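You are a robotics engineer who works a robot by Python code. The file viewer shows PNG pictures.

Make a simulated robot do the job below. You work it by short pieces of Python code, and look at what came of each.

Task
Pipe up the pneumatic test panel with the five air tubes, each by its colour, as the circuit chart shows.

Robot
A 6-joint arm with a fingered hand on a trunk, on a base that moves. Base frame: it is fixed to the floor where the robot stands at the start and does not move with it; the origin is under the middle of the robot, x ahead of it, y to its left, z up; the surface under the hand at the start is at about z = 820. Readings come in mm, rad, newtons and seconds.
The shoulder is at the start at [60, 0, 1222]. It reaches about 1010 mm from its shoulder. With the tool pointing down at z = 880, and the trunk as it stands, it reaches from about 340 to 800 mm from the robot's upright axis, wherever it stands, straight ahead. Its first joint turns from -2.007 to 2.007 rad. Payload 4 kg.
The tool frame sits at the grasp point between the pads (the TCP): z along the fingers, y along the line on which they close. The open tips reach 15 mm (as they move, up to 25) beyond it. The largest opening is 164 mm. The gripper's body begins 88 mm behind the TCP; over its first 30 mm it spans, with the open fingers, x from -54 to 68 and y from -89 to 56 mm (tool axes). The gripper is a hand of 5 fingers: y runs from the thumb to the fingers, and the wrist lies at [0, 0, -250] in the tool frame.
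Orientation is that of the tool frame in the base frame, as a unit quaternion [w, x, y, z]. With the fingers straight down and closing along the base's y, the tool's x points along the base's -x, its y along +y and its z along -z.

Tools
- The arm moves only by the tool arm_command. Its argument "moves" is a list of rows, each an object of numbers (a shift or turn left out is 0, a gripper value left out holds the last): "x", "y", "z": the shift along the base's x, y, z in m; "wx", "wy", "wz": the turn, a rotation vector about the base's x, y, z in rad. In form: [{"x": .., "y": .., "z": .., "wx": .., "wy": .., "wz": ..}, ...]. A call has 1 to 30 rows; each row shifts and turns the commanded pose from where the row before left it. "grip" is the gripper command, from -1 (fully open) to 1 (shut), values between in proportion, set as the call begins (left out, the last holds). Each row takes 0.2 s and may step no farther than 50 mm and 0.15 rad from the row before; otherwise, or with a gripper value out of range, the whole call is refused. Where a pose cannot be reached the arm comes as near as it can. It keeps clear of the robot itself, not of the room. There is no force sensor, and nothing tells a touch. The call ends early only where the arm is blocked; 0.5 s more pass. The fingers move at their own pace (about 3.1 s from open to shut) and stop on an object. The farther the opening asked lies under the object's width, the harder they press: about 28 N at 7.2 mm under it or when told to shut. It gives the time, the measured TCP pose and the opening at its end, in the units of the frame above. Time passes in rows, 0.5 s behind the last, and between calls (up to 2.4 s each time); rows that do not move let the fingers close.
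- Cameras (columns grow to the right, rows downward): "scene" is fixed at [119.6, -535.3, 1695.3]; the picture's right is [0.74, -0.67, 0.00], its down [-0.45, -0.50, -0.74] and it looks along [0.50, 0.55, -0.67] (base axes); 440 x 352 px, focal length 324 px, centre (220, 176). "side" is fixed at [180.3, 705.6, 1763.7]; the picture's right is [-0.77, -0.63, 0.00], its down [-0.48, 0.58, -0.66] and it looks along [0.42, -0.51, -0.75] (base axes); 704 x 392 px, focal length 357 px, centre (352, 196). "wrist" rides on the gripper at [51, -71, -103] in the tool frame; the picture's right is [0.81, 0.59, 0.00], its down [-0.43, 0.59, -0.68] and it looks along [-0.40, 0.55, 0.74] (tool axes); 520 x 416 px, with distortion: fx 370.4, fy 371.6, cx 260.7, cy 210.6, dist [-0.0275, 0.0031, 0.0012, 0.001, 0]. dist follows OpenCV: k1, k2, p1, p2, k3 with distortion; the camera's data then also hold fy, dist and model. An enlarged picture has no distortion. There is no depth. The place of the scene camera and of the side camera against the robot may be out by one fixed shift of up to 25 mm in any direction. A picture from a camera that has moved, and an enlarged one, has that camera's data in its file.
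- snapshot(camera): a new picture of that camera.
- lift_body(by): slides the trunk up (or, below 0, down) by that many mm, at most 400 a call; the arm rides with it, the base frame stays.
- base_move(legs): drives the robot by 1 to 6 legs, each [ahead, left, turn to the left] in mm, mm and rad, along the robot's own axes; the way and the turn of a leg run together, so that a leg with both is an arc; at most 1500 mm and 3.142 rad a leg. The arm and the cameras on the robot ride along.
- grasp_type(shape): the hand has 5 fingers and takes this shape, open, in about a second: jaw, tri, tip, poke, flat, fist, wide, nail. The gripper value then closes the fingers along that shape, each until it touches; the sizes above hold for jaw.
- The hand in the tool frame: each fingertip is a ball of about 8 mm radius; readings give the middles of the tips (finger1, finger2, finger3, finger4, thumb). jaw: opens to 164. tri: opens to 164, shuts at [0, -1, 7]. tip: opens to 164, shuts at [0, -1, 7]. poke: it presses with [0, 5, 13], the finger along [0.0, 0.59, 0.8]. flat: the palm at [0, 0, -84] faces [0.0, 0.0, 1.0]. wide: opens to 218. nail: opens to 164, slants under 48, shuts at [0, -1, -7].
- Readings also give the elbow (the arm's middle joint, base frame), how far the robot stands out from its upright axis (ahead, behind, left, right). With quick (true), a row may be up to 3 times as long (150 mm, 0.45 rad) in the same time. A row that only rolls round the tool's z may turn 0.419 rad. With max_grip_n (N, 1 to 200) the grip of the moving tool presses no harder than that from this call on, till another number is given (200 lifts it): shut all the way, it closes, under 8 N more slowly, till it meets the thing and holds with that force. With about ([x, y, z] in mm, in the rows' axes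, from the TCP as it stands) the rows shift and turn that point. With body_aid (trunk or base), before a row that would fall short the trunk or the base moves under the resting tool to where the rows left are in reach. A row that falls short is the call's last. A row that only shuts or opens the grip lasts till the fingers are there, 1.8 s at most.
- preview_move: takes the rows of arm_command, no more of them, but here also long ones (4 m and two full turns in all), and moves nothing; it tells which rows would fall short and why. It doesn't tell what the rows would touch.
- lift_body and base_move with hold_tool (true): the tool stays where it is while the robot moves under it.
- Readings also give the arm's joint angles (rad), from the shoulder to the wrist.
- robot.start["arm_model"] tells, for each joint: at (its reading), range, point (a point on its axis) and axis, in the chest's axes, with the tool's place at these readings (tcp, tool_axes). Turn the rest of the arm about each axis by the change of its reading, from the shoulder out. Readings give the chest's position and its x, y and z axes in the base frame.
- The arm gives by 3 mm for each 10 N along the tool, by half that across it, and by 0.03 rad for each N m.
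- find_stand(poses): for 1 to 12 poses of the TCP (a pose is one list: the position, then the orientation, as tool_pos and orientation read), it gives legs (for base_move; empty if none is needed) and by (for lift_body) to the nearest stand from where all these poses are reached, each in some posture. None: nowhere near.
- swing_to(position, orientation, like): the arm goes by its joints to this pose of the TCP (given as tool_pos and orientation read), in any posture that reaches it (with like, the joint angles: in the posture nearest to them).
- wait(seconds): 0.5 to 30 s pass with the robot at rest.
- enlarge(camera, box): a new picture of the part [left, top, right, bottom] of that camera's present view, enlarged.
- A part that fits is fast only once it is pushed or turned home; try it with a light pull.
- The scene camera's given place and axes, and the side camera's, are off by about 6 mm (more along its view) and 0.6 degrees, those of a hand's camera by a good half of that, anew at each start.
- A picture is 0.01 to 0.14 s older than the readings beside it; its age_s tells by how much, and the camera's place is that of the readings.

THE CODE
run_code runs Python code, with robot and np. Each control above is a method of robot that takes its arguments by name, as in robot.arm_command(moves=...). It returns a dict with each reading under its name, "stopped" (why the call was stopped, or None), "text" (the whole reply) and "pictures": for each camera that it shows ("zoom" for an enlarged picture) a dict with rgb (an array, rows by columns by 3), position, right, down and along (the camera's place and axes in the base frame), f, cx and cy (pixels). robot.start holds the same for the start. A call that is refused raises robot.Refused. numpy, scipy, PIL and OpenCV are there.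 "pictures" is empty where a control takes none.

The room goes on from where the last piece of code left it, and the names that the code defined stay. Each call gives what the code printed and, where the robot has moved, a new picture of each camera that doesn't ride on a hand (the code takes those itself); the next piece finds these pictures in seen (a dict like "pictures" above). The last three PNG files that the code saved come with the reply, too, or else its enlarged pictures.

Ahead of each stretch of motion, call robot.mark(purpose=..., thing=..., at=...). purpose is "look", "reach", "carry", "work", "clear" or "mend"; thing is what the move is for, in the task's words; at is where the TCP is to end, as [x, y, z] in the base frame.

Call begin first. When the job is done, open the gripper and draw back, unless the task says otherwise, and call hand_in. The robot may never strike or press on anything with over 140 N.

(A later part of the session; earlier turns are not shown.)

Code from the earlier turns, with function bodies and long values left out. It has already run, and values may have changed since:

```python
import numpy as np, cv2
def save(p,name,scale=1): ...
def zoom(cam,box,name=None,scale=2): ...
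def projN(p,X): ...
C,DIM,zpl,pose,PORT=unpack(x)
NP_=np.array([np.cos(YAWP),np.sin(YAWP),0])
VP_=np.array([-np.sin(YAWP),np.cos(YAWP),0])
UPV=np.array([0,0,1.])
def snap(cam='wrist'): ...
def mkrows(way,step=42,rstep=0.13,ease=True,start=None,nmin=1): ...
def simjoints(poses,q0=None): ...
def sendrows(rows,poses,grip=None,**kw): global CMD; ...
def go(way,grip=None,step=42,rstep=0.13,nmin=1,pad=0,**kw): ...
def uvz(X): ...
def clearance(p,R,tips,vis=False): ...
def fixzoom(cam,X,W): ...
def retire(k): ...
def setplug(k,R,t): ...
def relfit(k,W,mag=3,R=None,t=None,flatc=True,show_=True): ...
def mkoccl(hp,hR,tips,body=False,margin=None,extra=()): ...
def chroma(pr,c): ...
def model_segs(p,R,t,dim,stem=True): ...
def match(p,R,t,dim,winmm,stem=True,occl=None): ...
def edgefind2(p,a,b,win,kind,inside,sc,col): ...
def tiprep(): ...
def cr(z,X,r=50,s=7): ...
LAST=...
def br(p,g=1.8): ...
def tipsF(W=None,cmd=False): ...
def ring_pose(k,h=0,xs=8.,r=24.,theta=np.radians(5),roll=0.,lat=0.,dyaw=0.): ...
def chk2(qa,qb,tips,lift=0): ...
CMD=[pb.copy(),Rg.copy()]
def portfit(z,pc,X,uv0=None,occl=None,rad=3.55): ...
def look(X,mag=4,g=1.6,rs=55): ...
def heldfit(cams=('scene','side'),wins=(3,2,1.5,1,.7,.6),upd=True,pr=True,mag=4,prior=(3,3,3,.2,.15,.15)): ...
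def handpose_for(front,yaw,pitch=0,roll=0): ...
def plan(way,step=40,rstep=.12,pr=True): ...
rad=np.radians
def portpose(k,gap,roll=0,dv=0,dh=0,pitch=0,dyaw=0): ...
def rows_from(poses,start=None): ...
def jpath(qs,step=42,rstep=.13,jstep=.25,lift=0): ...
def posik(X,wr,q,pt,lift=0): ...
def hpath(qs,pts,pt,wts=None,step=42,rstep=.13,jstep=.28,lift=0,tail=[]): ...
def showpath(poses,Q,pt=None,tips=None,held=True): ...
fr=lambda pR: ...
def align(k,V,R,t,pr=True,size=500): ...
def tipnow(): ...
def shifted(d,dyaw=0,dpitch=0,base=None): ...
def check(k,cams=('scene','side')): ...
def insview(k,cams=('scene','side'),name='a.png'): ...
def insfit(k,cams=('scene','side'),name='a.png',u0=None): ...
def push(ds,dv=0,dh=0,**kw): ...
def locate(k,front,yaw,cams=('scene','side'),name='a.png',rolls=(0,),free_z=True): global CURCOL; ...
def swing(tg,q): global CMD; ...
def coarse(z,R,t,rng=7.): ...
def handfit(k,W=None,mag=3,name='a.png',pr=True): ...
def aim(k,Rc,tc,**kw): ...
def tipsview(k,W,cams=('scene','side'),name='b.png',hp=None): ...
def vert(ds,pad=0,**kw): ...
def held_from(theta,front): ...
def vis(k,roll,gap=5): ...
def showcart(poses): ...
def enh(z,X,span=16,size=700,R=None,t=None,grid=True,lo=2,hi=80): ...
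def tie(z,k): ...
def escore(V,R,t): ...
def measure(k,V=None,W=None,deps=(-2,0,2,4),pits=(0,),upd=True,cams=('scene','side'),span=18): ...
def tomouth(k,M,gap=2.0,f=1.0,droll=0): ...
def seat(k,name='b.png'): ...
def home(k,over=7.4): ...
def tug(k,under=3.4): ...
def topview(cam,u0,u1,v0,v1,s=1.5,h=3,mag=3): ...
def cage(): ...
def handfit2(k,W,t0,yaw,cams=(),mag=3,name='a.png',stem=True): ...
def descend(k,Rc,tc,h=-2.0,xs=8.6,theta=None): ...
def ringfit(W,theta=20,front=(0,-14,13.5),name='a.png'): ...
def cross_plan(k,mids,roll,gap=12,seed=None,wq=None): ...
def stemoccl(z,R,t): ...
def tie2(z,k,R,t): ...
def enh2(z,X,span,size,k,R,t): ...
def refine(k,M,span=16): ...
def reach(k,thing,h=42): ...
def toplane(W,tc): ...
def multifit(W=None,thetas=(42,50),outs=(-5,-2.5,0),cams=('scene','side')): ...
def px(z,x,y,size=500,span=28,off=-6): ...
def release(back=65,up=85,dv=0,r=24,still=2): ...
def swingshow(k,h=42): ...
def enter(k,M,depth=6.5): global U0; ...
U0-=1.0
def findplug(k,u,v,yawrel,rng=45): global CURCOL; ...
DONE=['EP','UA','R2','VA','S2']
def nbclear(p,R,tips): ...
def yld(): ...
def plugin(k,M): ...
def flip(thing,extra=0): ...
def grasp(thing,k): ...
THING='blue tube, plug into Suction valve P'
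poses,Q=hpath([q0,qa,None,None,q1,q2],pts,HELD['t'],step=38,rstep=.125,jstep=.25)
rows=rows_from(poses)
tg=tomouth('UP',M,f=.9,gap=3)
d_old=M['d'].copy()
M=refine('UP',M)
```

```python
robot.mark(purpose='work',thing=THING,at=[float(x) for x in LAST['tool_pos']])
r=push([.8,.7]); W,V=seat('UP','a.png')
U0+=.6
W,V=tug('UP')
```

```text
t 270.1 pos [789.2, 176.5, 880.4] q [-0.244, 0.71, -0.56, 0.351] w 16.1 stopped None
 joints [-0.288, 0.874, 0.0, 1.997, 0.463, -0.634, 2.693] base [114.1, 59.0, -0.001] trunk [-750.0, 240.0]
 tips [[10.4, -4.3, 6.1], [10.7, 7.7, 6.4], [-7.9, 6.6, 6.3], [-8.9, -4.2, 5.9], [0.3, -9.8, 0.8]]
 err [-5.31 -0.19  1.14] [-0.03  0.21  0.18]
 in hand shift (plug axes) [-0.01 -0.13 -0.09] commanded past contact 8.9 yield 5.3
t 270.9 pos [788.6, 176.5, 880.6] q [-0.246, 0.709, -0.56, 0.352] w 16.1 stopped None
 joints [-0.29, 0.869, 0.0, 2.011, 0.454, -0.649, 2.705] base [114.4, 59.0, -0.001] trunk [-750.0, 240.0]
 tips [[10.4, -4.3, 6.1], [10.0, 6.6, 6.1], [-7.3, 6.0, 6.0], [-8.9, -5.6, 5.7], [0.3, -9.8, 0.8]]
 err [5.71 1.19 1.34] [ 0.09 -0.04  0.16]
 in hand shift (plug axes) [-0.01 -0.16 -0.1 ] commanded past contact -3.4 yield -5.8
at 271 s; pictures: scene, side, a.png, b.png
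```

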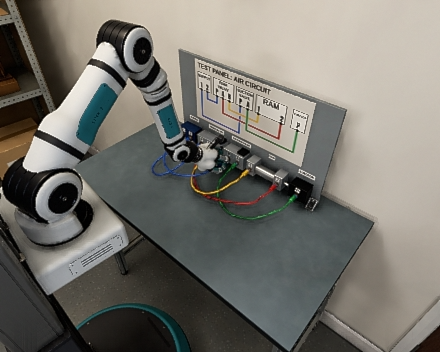

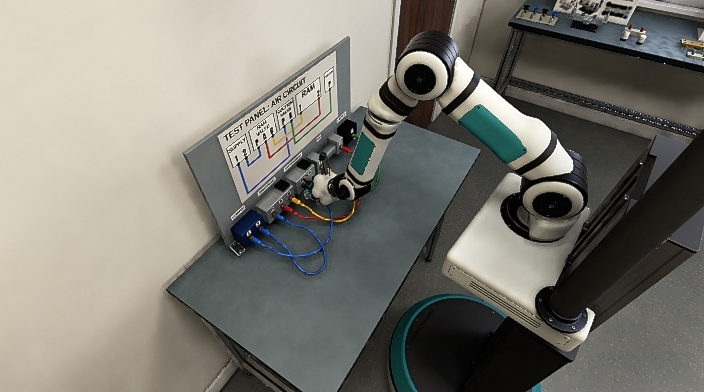

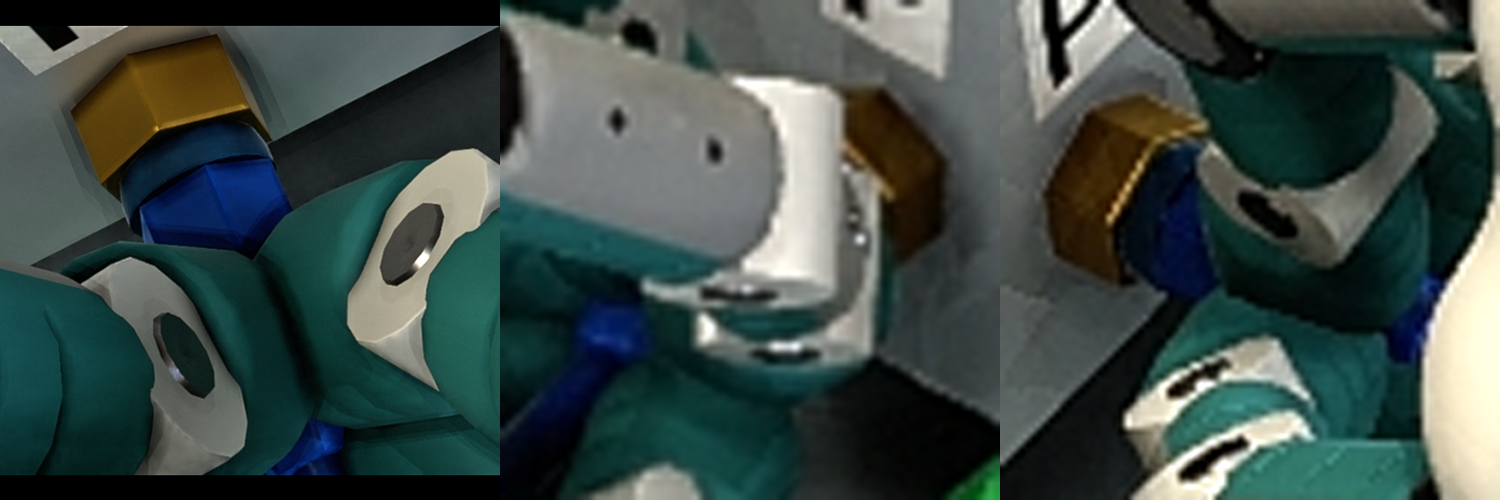

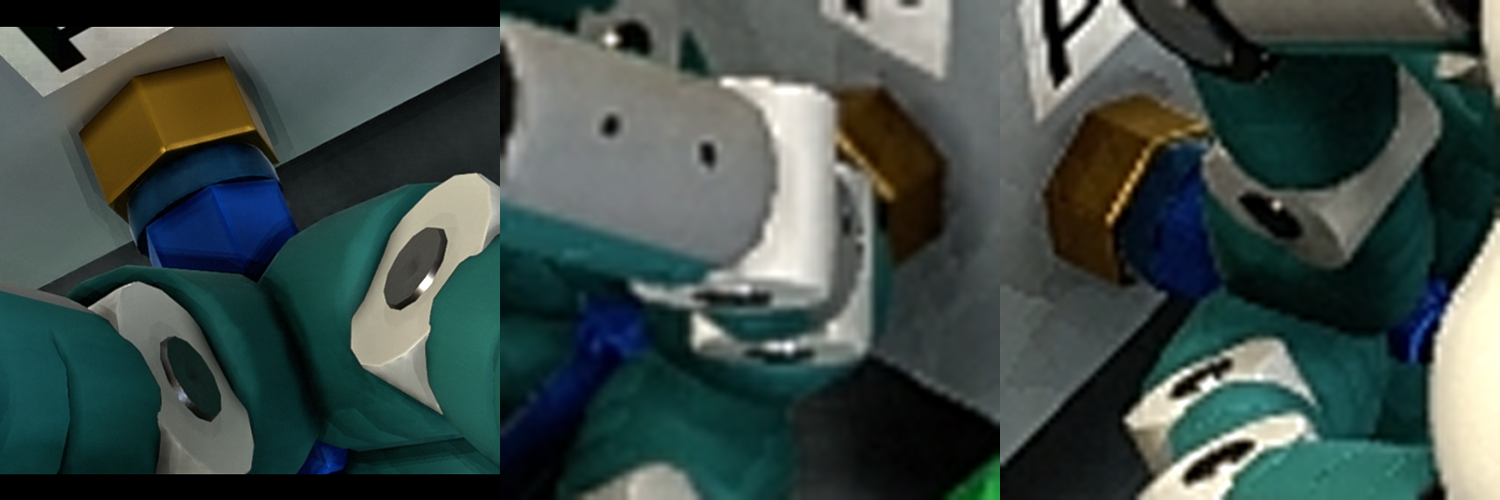

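```python
r=release(70,95,0); DONE.append('UP')
W,V=insview('UP',name='c.png')
p0,R0=CMD[0].copy(),CMD[1].copy(); print(uvz(p0))
for du,dh in((-50,90),(-40,120),(-60,70)):
    rows,poses=mkrows([(p0+du*NP_+dh*UPV,R0)],step=25); Q,m=simjoints(poses)
    full=np.array([[86,-28,7],[53,73,7],[-53,73,7],[-86,-28,7],[0,-90,7.]])
    print(du,dh,len(rows),m,clearance(*poses[-1],full),robot.preview_move(moves=rows)['text'][:40])
```

```text
margins [1.58 0.86 0.27 2.26 0.75 0.3 ]
t 273.6 pos [712.1, 188.6, 972.6] q [-0.245, 0.71, -0.56, 0.35] w 31.3 stopped None
 joints [-0.375, 0.536, 0.0, 2.3, 0.597, -0.62, 2.63] base [114.1, 58.9, -0.001] trunk [-750.0, 240.0]
 tips [[22.6, -7.2, 7.6], [14.2, 19.3, 7.4], [-13.8, 19.0, 6.7], [-23.4, -6.1, 6.4], [0.2, -24.1, 6.5]]
 err [1.14 1.21 0.57] [0.11 0.23 0.24]
[-102.37  335.4   152.76]
-50 90 6 [1.54 0.5  0.09 2.02 0.8  0.39] (138.8, 14, 164.3) every row is in reach
fingertips at the 
-40 120 7 [1.55 0.44 0.12 1.88 0.8  0.39] (128.8, 14, 194.3) every row is in reach
fingertips at the 
-60 70 5 [1.53 0.55 0.06 2.1  0.79 0.38] (148.8, 14, 144.3) every row is in reach
fingertips at the
at 274 s; pictures: scene, side, c.png
```

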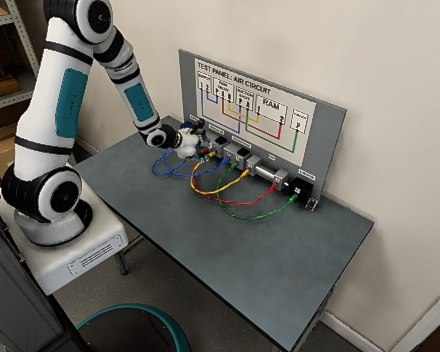

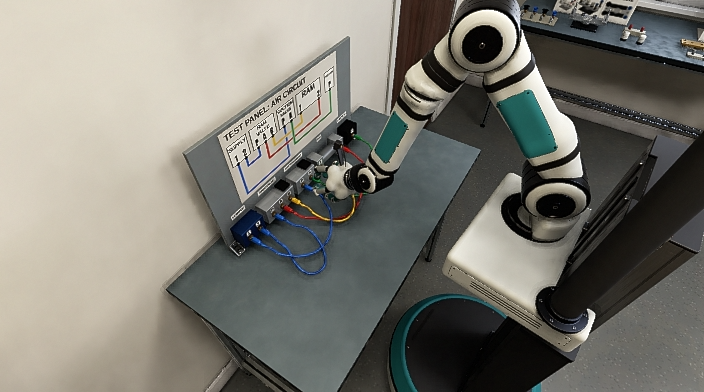

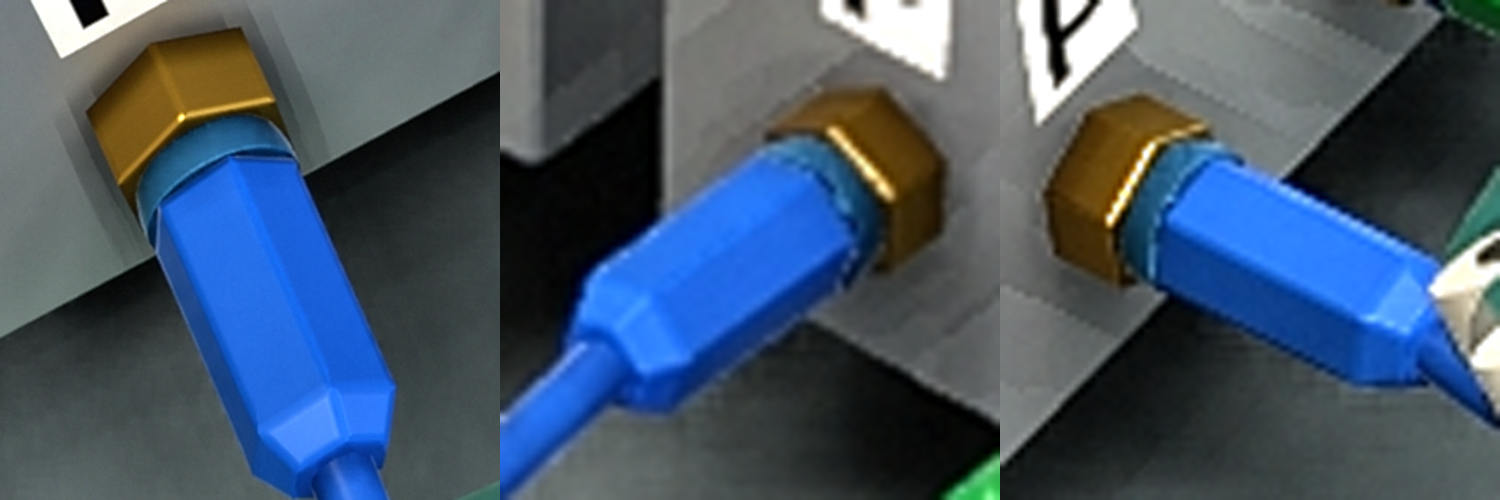

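```python
def allports(name='a.png'):
    W=snap(); rowsim=[]
    for c in('scene','side'):
        ims=[]
        for k in('S1','S2','VP','VA','VB','UP','UA','R1','R2','EP'):
            X=PORT[k]-4*NP_+6*UPV; z=fixzoom(c,X,W); sc=z['f']/np.linalg.norm(X-z['position']); u,v=projN(z,X).astype(int); r=int(28*sc); im=cv2.copyMakeBorder(br(z,1.5),r*2,r*2,r*2,r*2,0)
            im=cv2.resize(im[v+r:v+3*r,u+r:u+3*r],(300,300),interpolation=cv2.INTER_CUBIC); cv2.putText(im,k,(5,292),0,.7,(255,255,255),2); ims.append(im)
        rowsim+=[np.hstack(ims[:5]),np.hstack(ims[5:])]
    save(np.vstack(rowsim),name)
allports()
z=zoom('scene',[190,50,320,154]); save(cv2.resize(z['rgb'],None,fx=2.5,fy=2.5,interpolation=cv2.INTER_CUBIC),'b.png')
z=zoom('side',[200,50,400,290]); save(cv2.resize(z['rgb'],None,fx=2.5,fy=2.5,interpolation=cv2.INTER_CUBIC),'c.png')
```

```text
at 274 s; pictures: a.png, b.png, c.png
```

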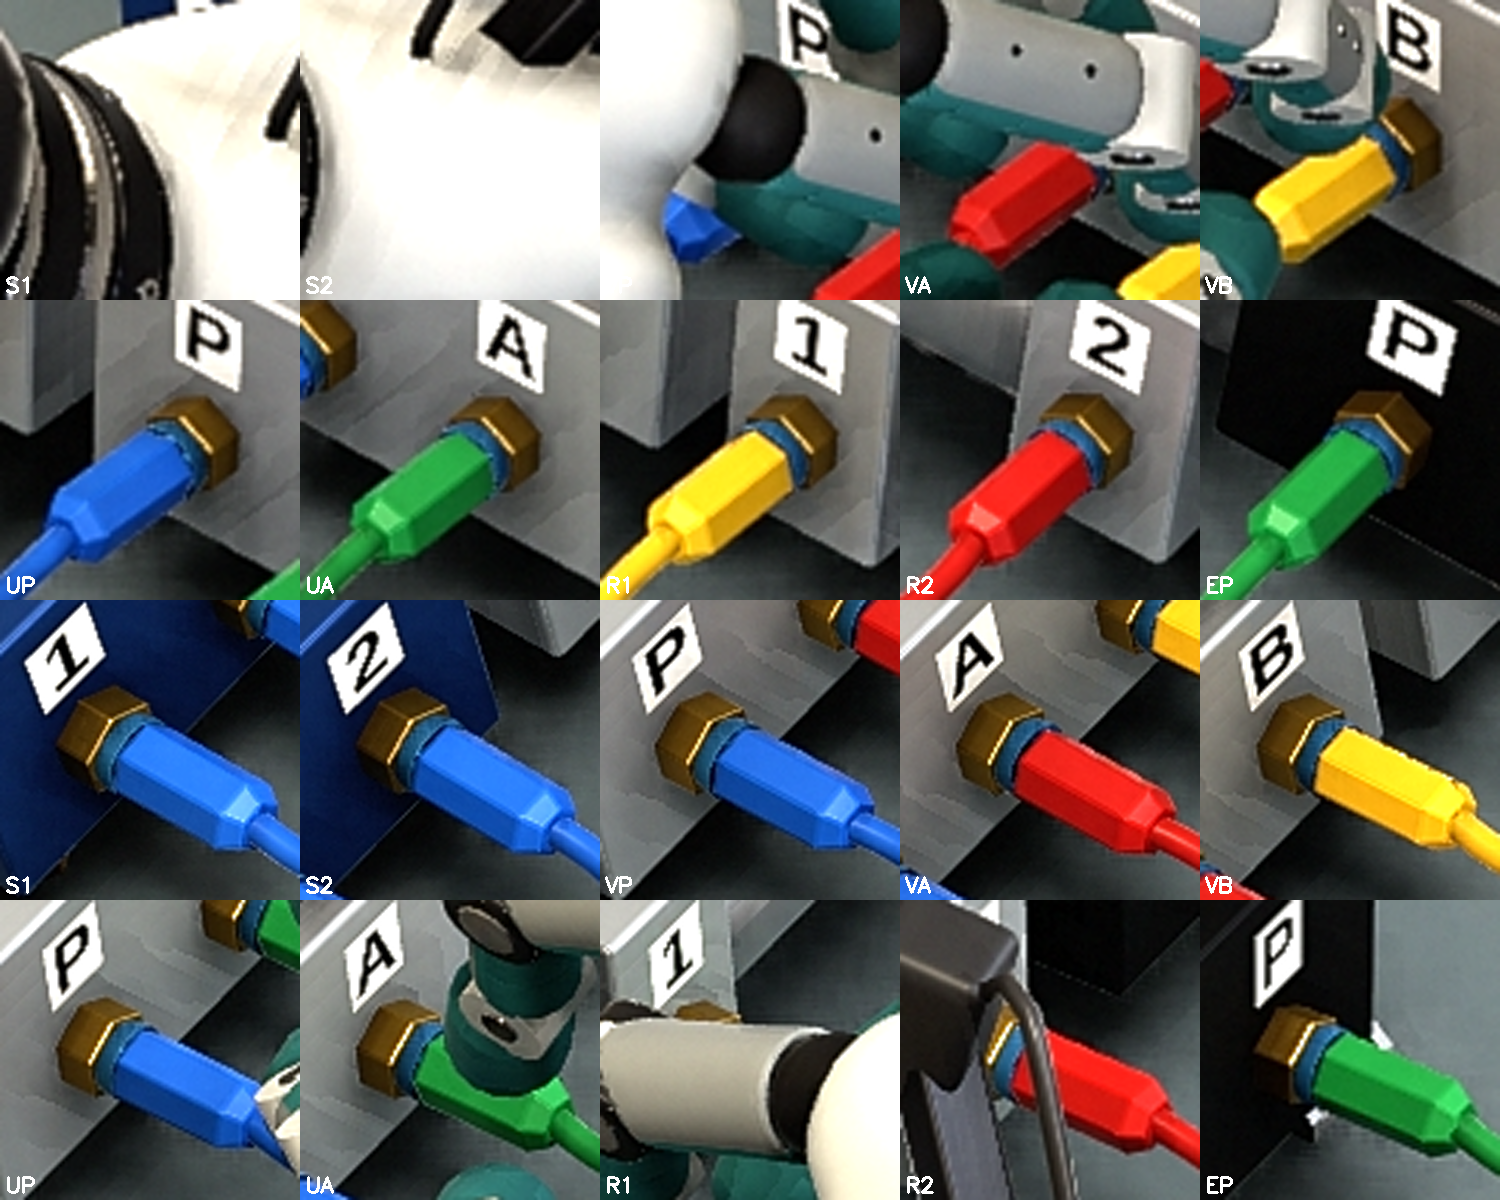

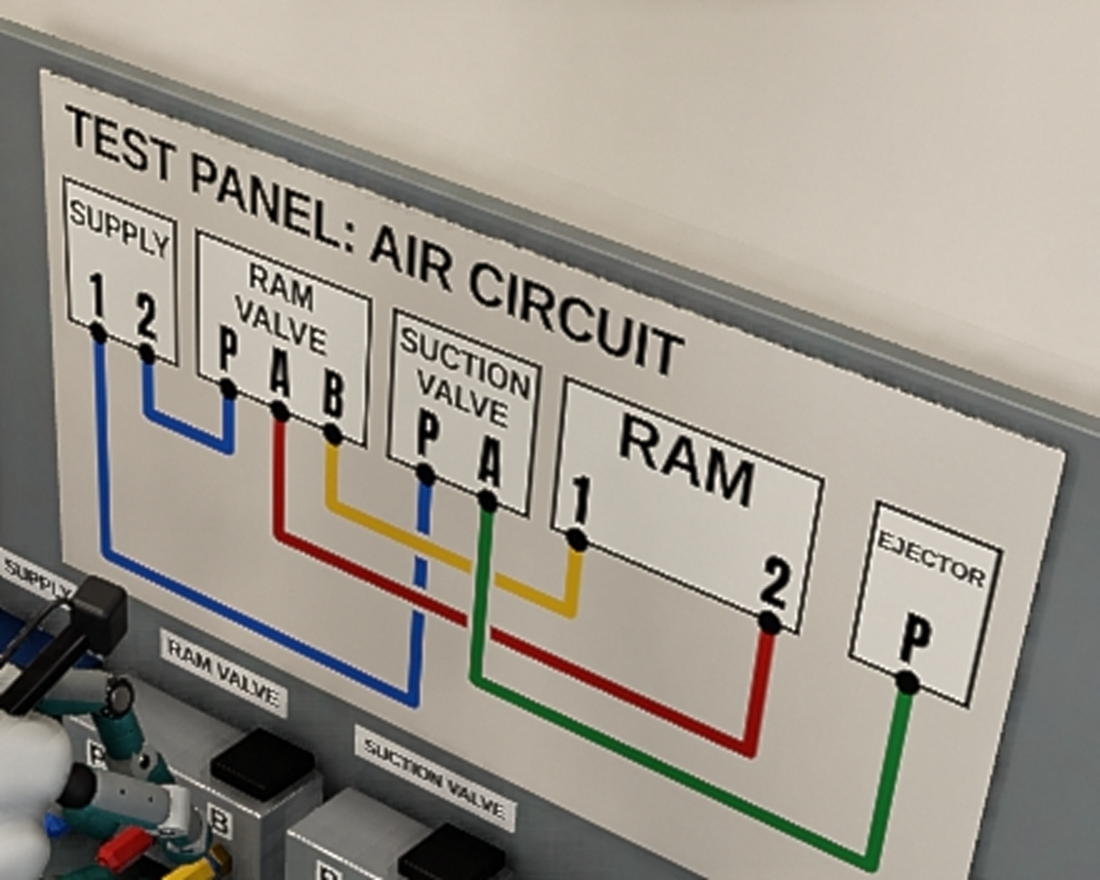

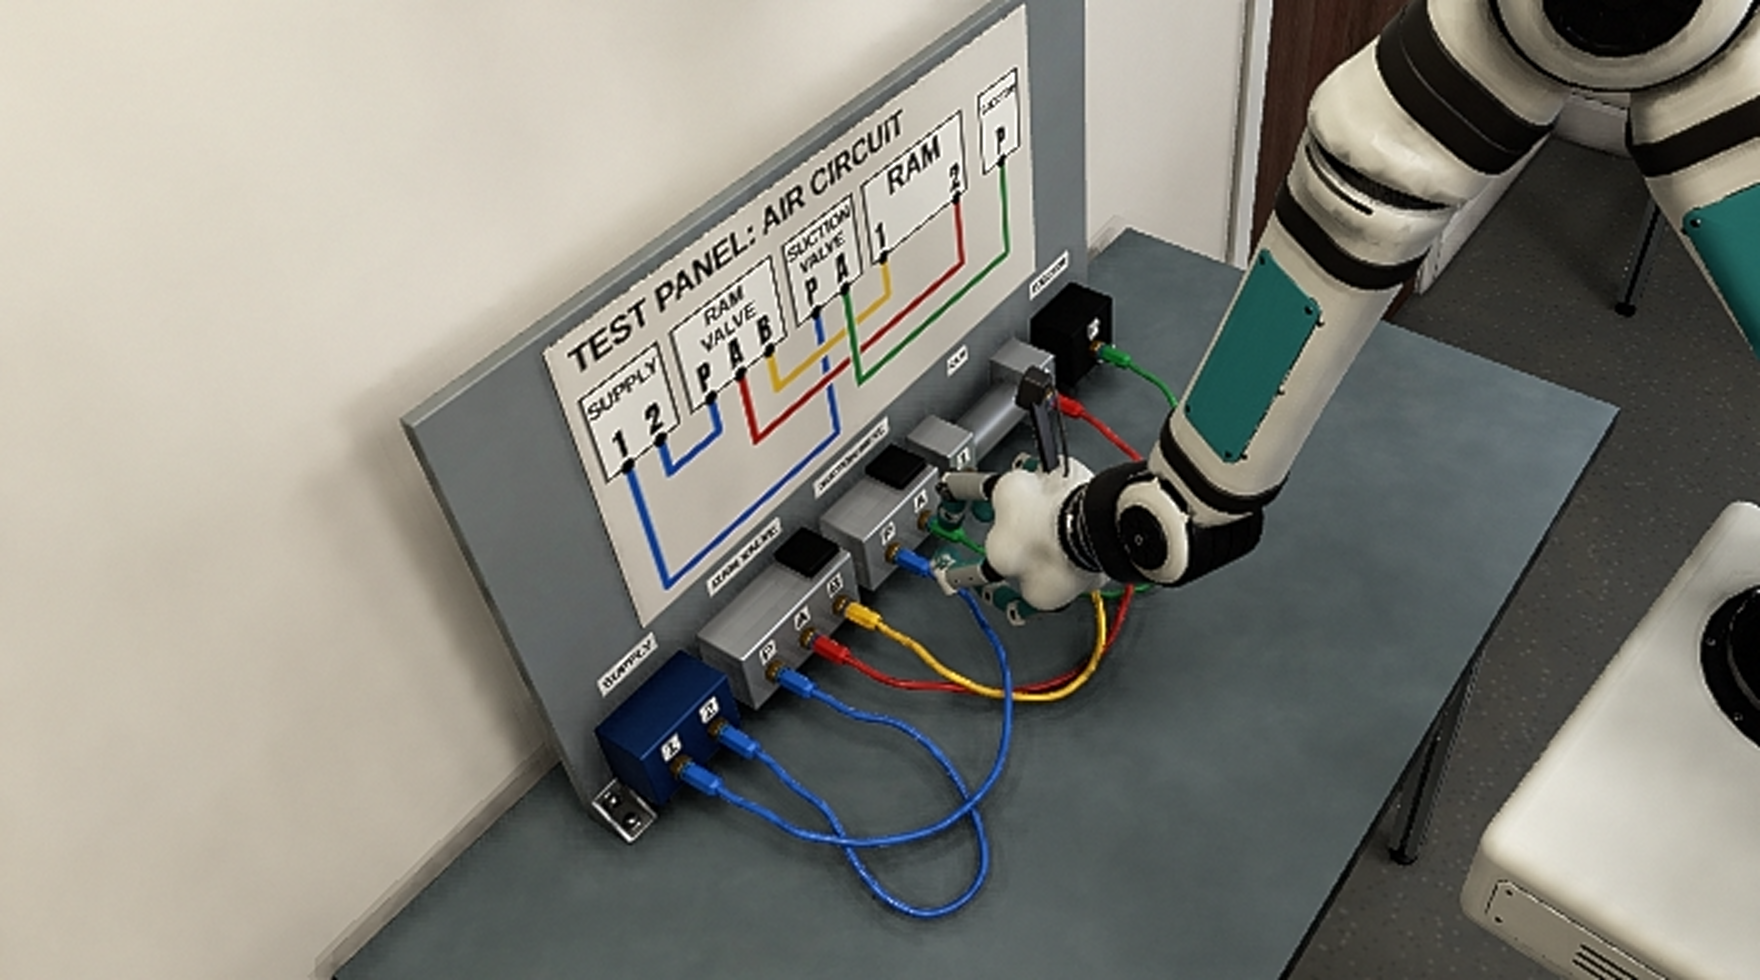

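```python
rows,poses=mkrows([(p0-45*NP_+115*UPV,R0)],step=14)
print(len(rows),simjoints(poses)[1])
robot.mark(purpose='clear',thing='pneumatic test panel',at=[float(x) for x in poses[-1][0]])
r=sendrows(rows,poses,grip=-1)
allports()
save(np.hstack([topview('side',-300,20,-40,640,1.1),topview('scene',-300,20,-40,640,1.1)]),'b.png')
```

```text
10 [1.54 0.44 0.1  1.91 0.8  0.38]
t 276.1 pos [665.4, 180.8, 1087.3] q [-0.246, 0.709, -0.56, 0.351] w 163.3 stopped None
 joints [-0.408, 0.115, 0.0, 2.468, 0.948, -0.445, 2.26] base [114.1, 58.9, -0.001] trunk [-750.0, 240.0]
 tips [[85.9, -28.0, 5.6], [52.7, 72.5, 5.8], [-52.4, 72.7, 6.2], [-86.4, -28.7, 5.6], [0.0, -90.7, 6.7]]
 err [-0.87 -1.28  0.27] [0.16 0.05 0.19]
at 276 s; pictures: scene, side, a.png, b.png
```

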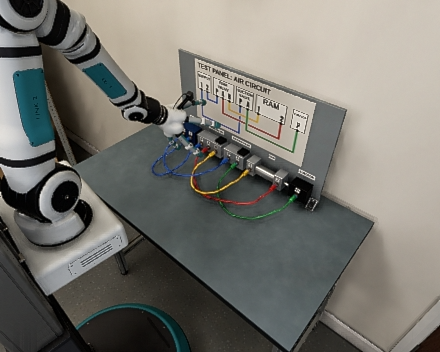

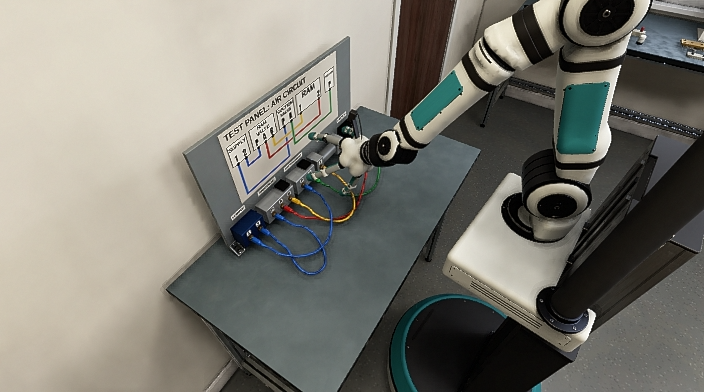

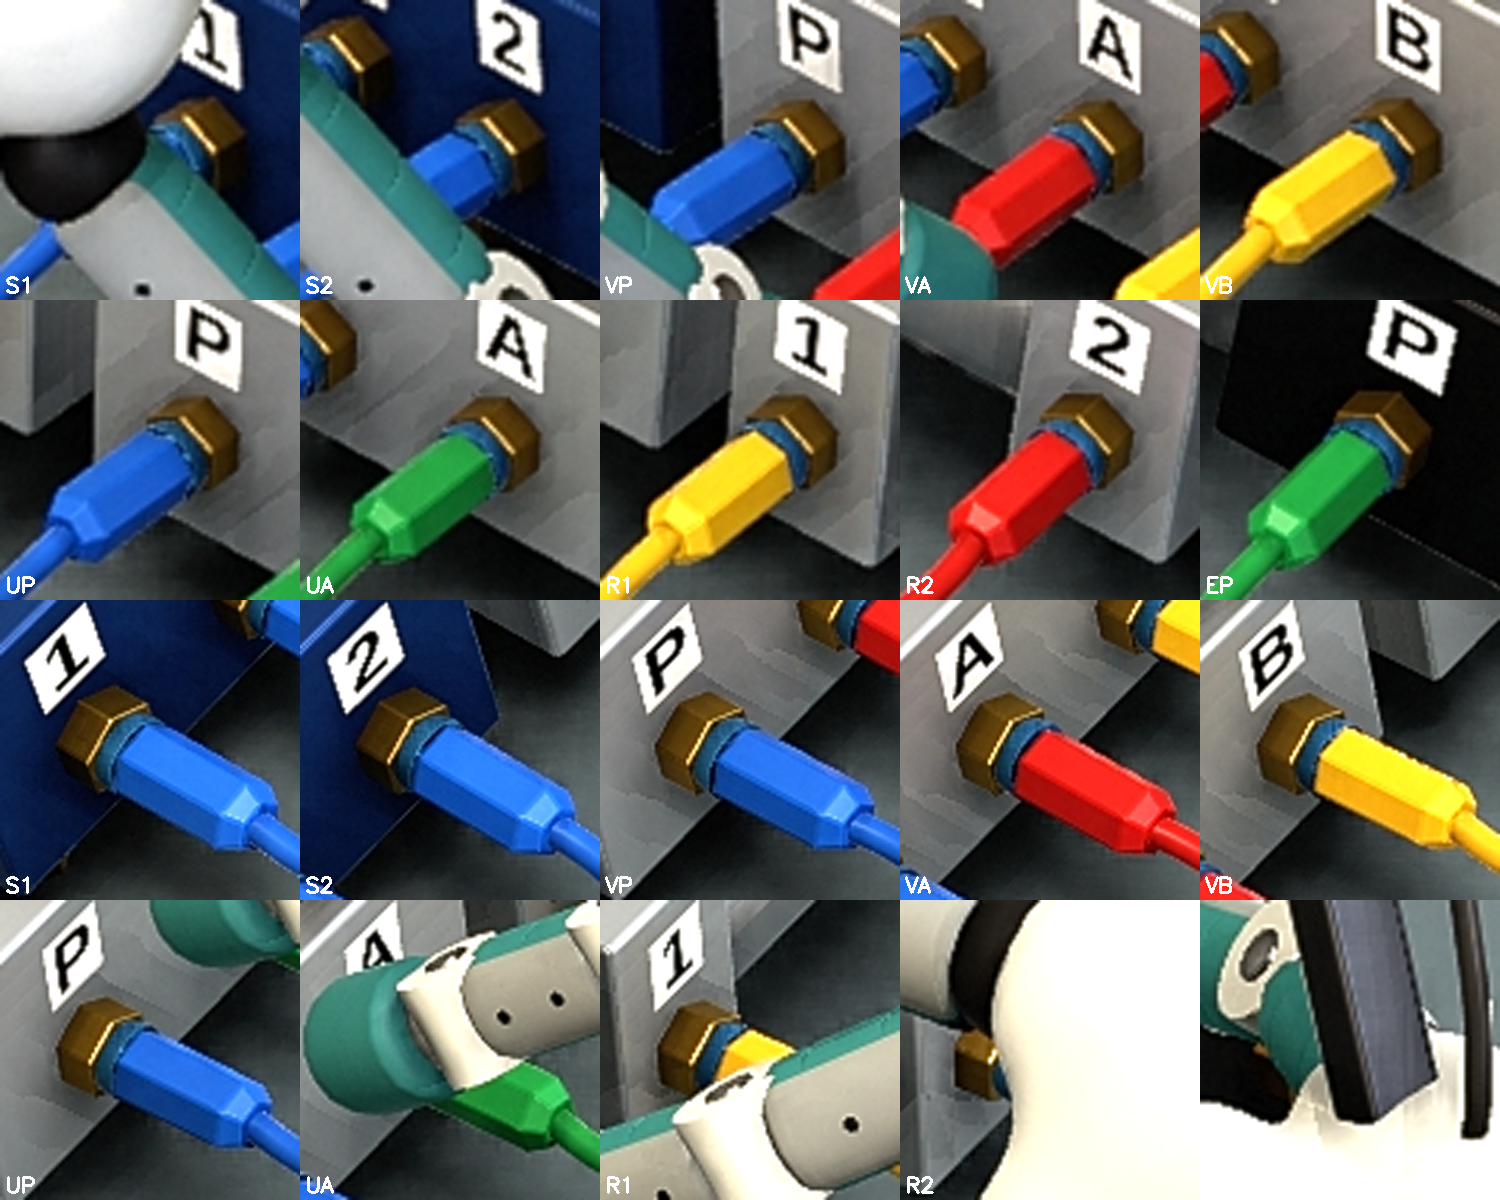

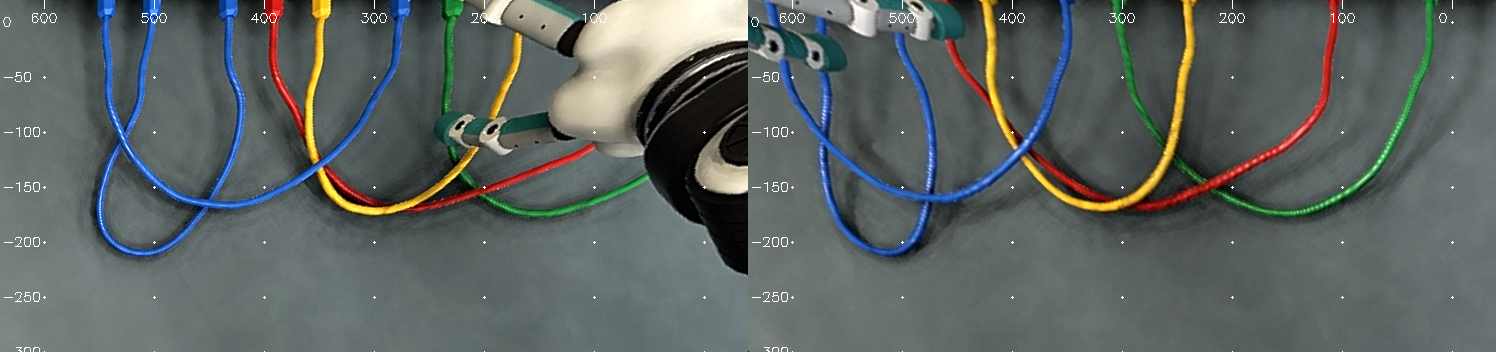

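Request:
hand_in()

```text
Handed in.
```

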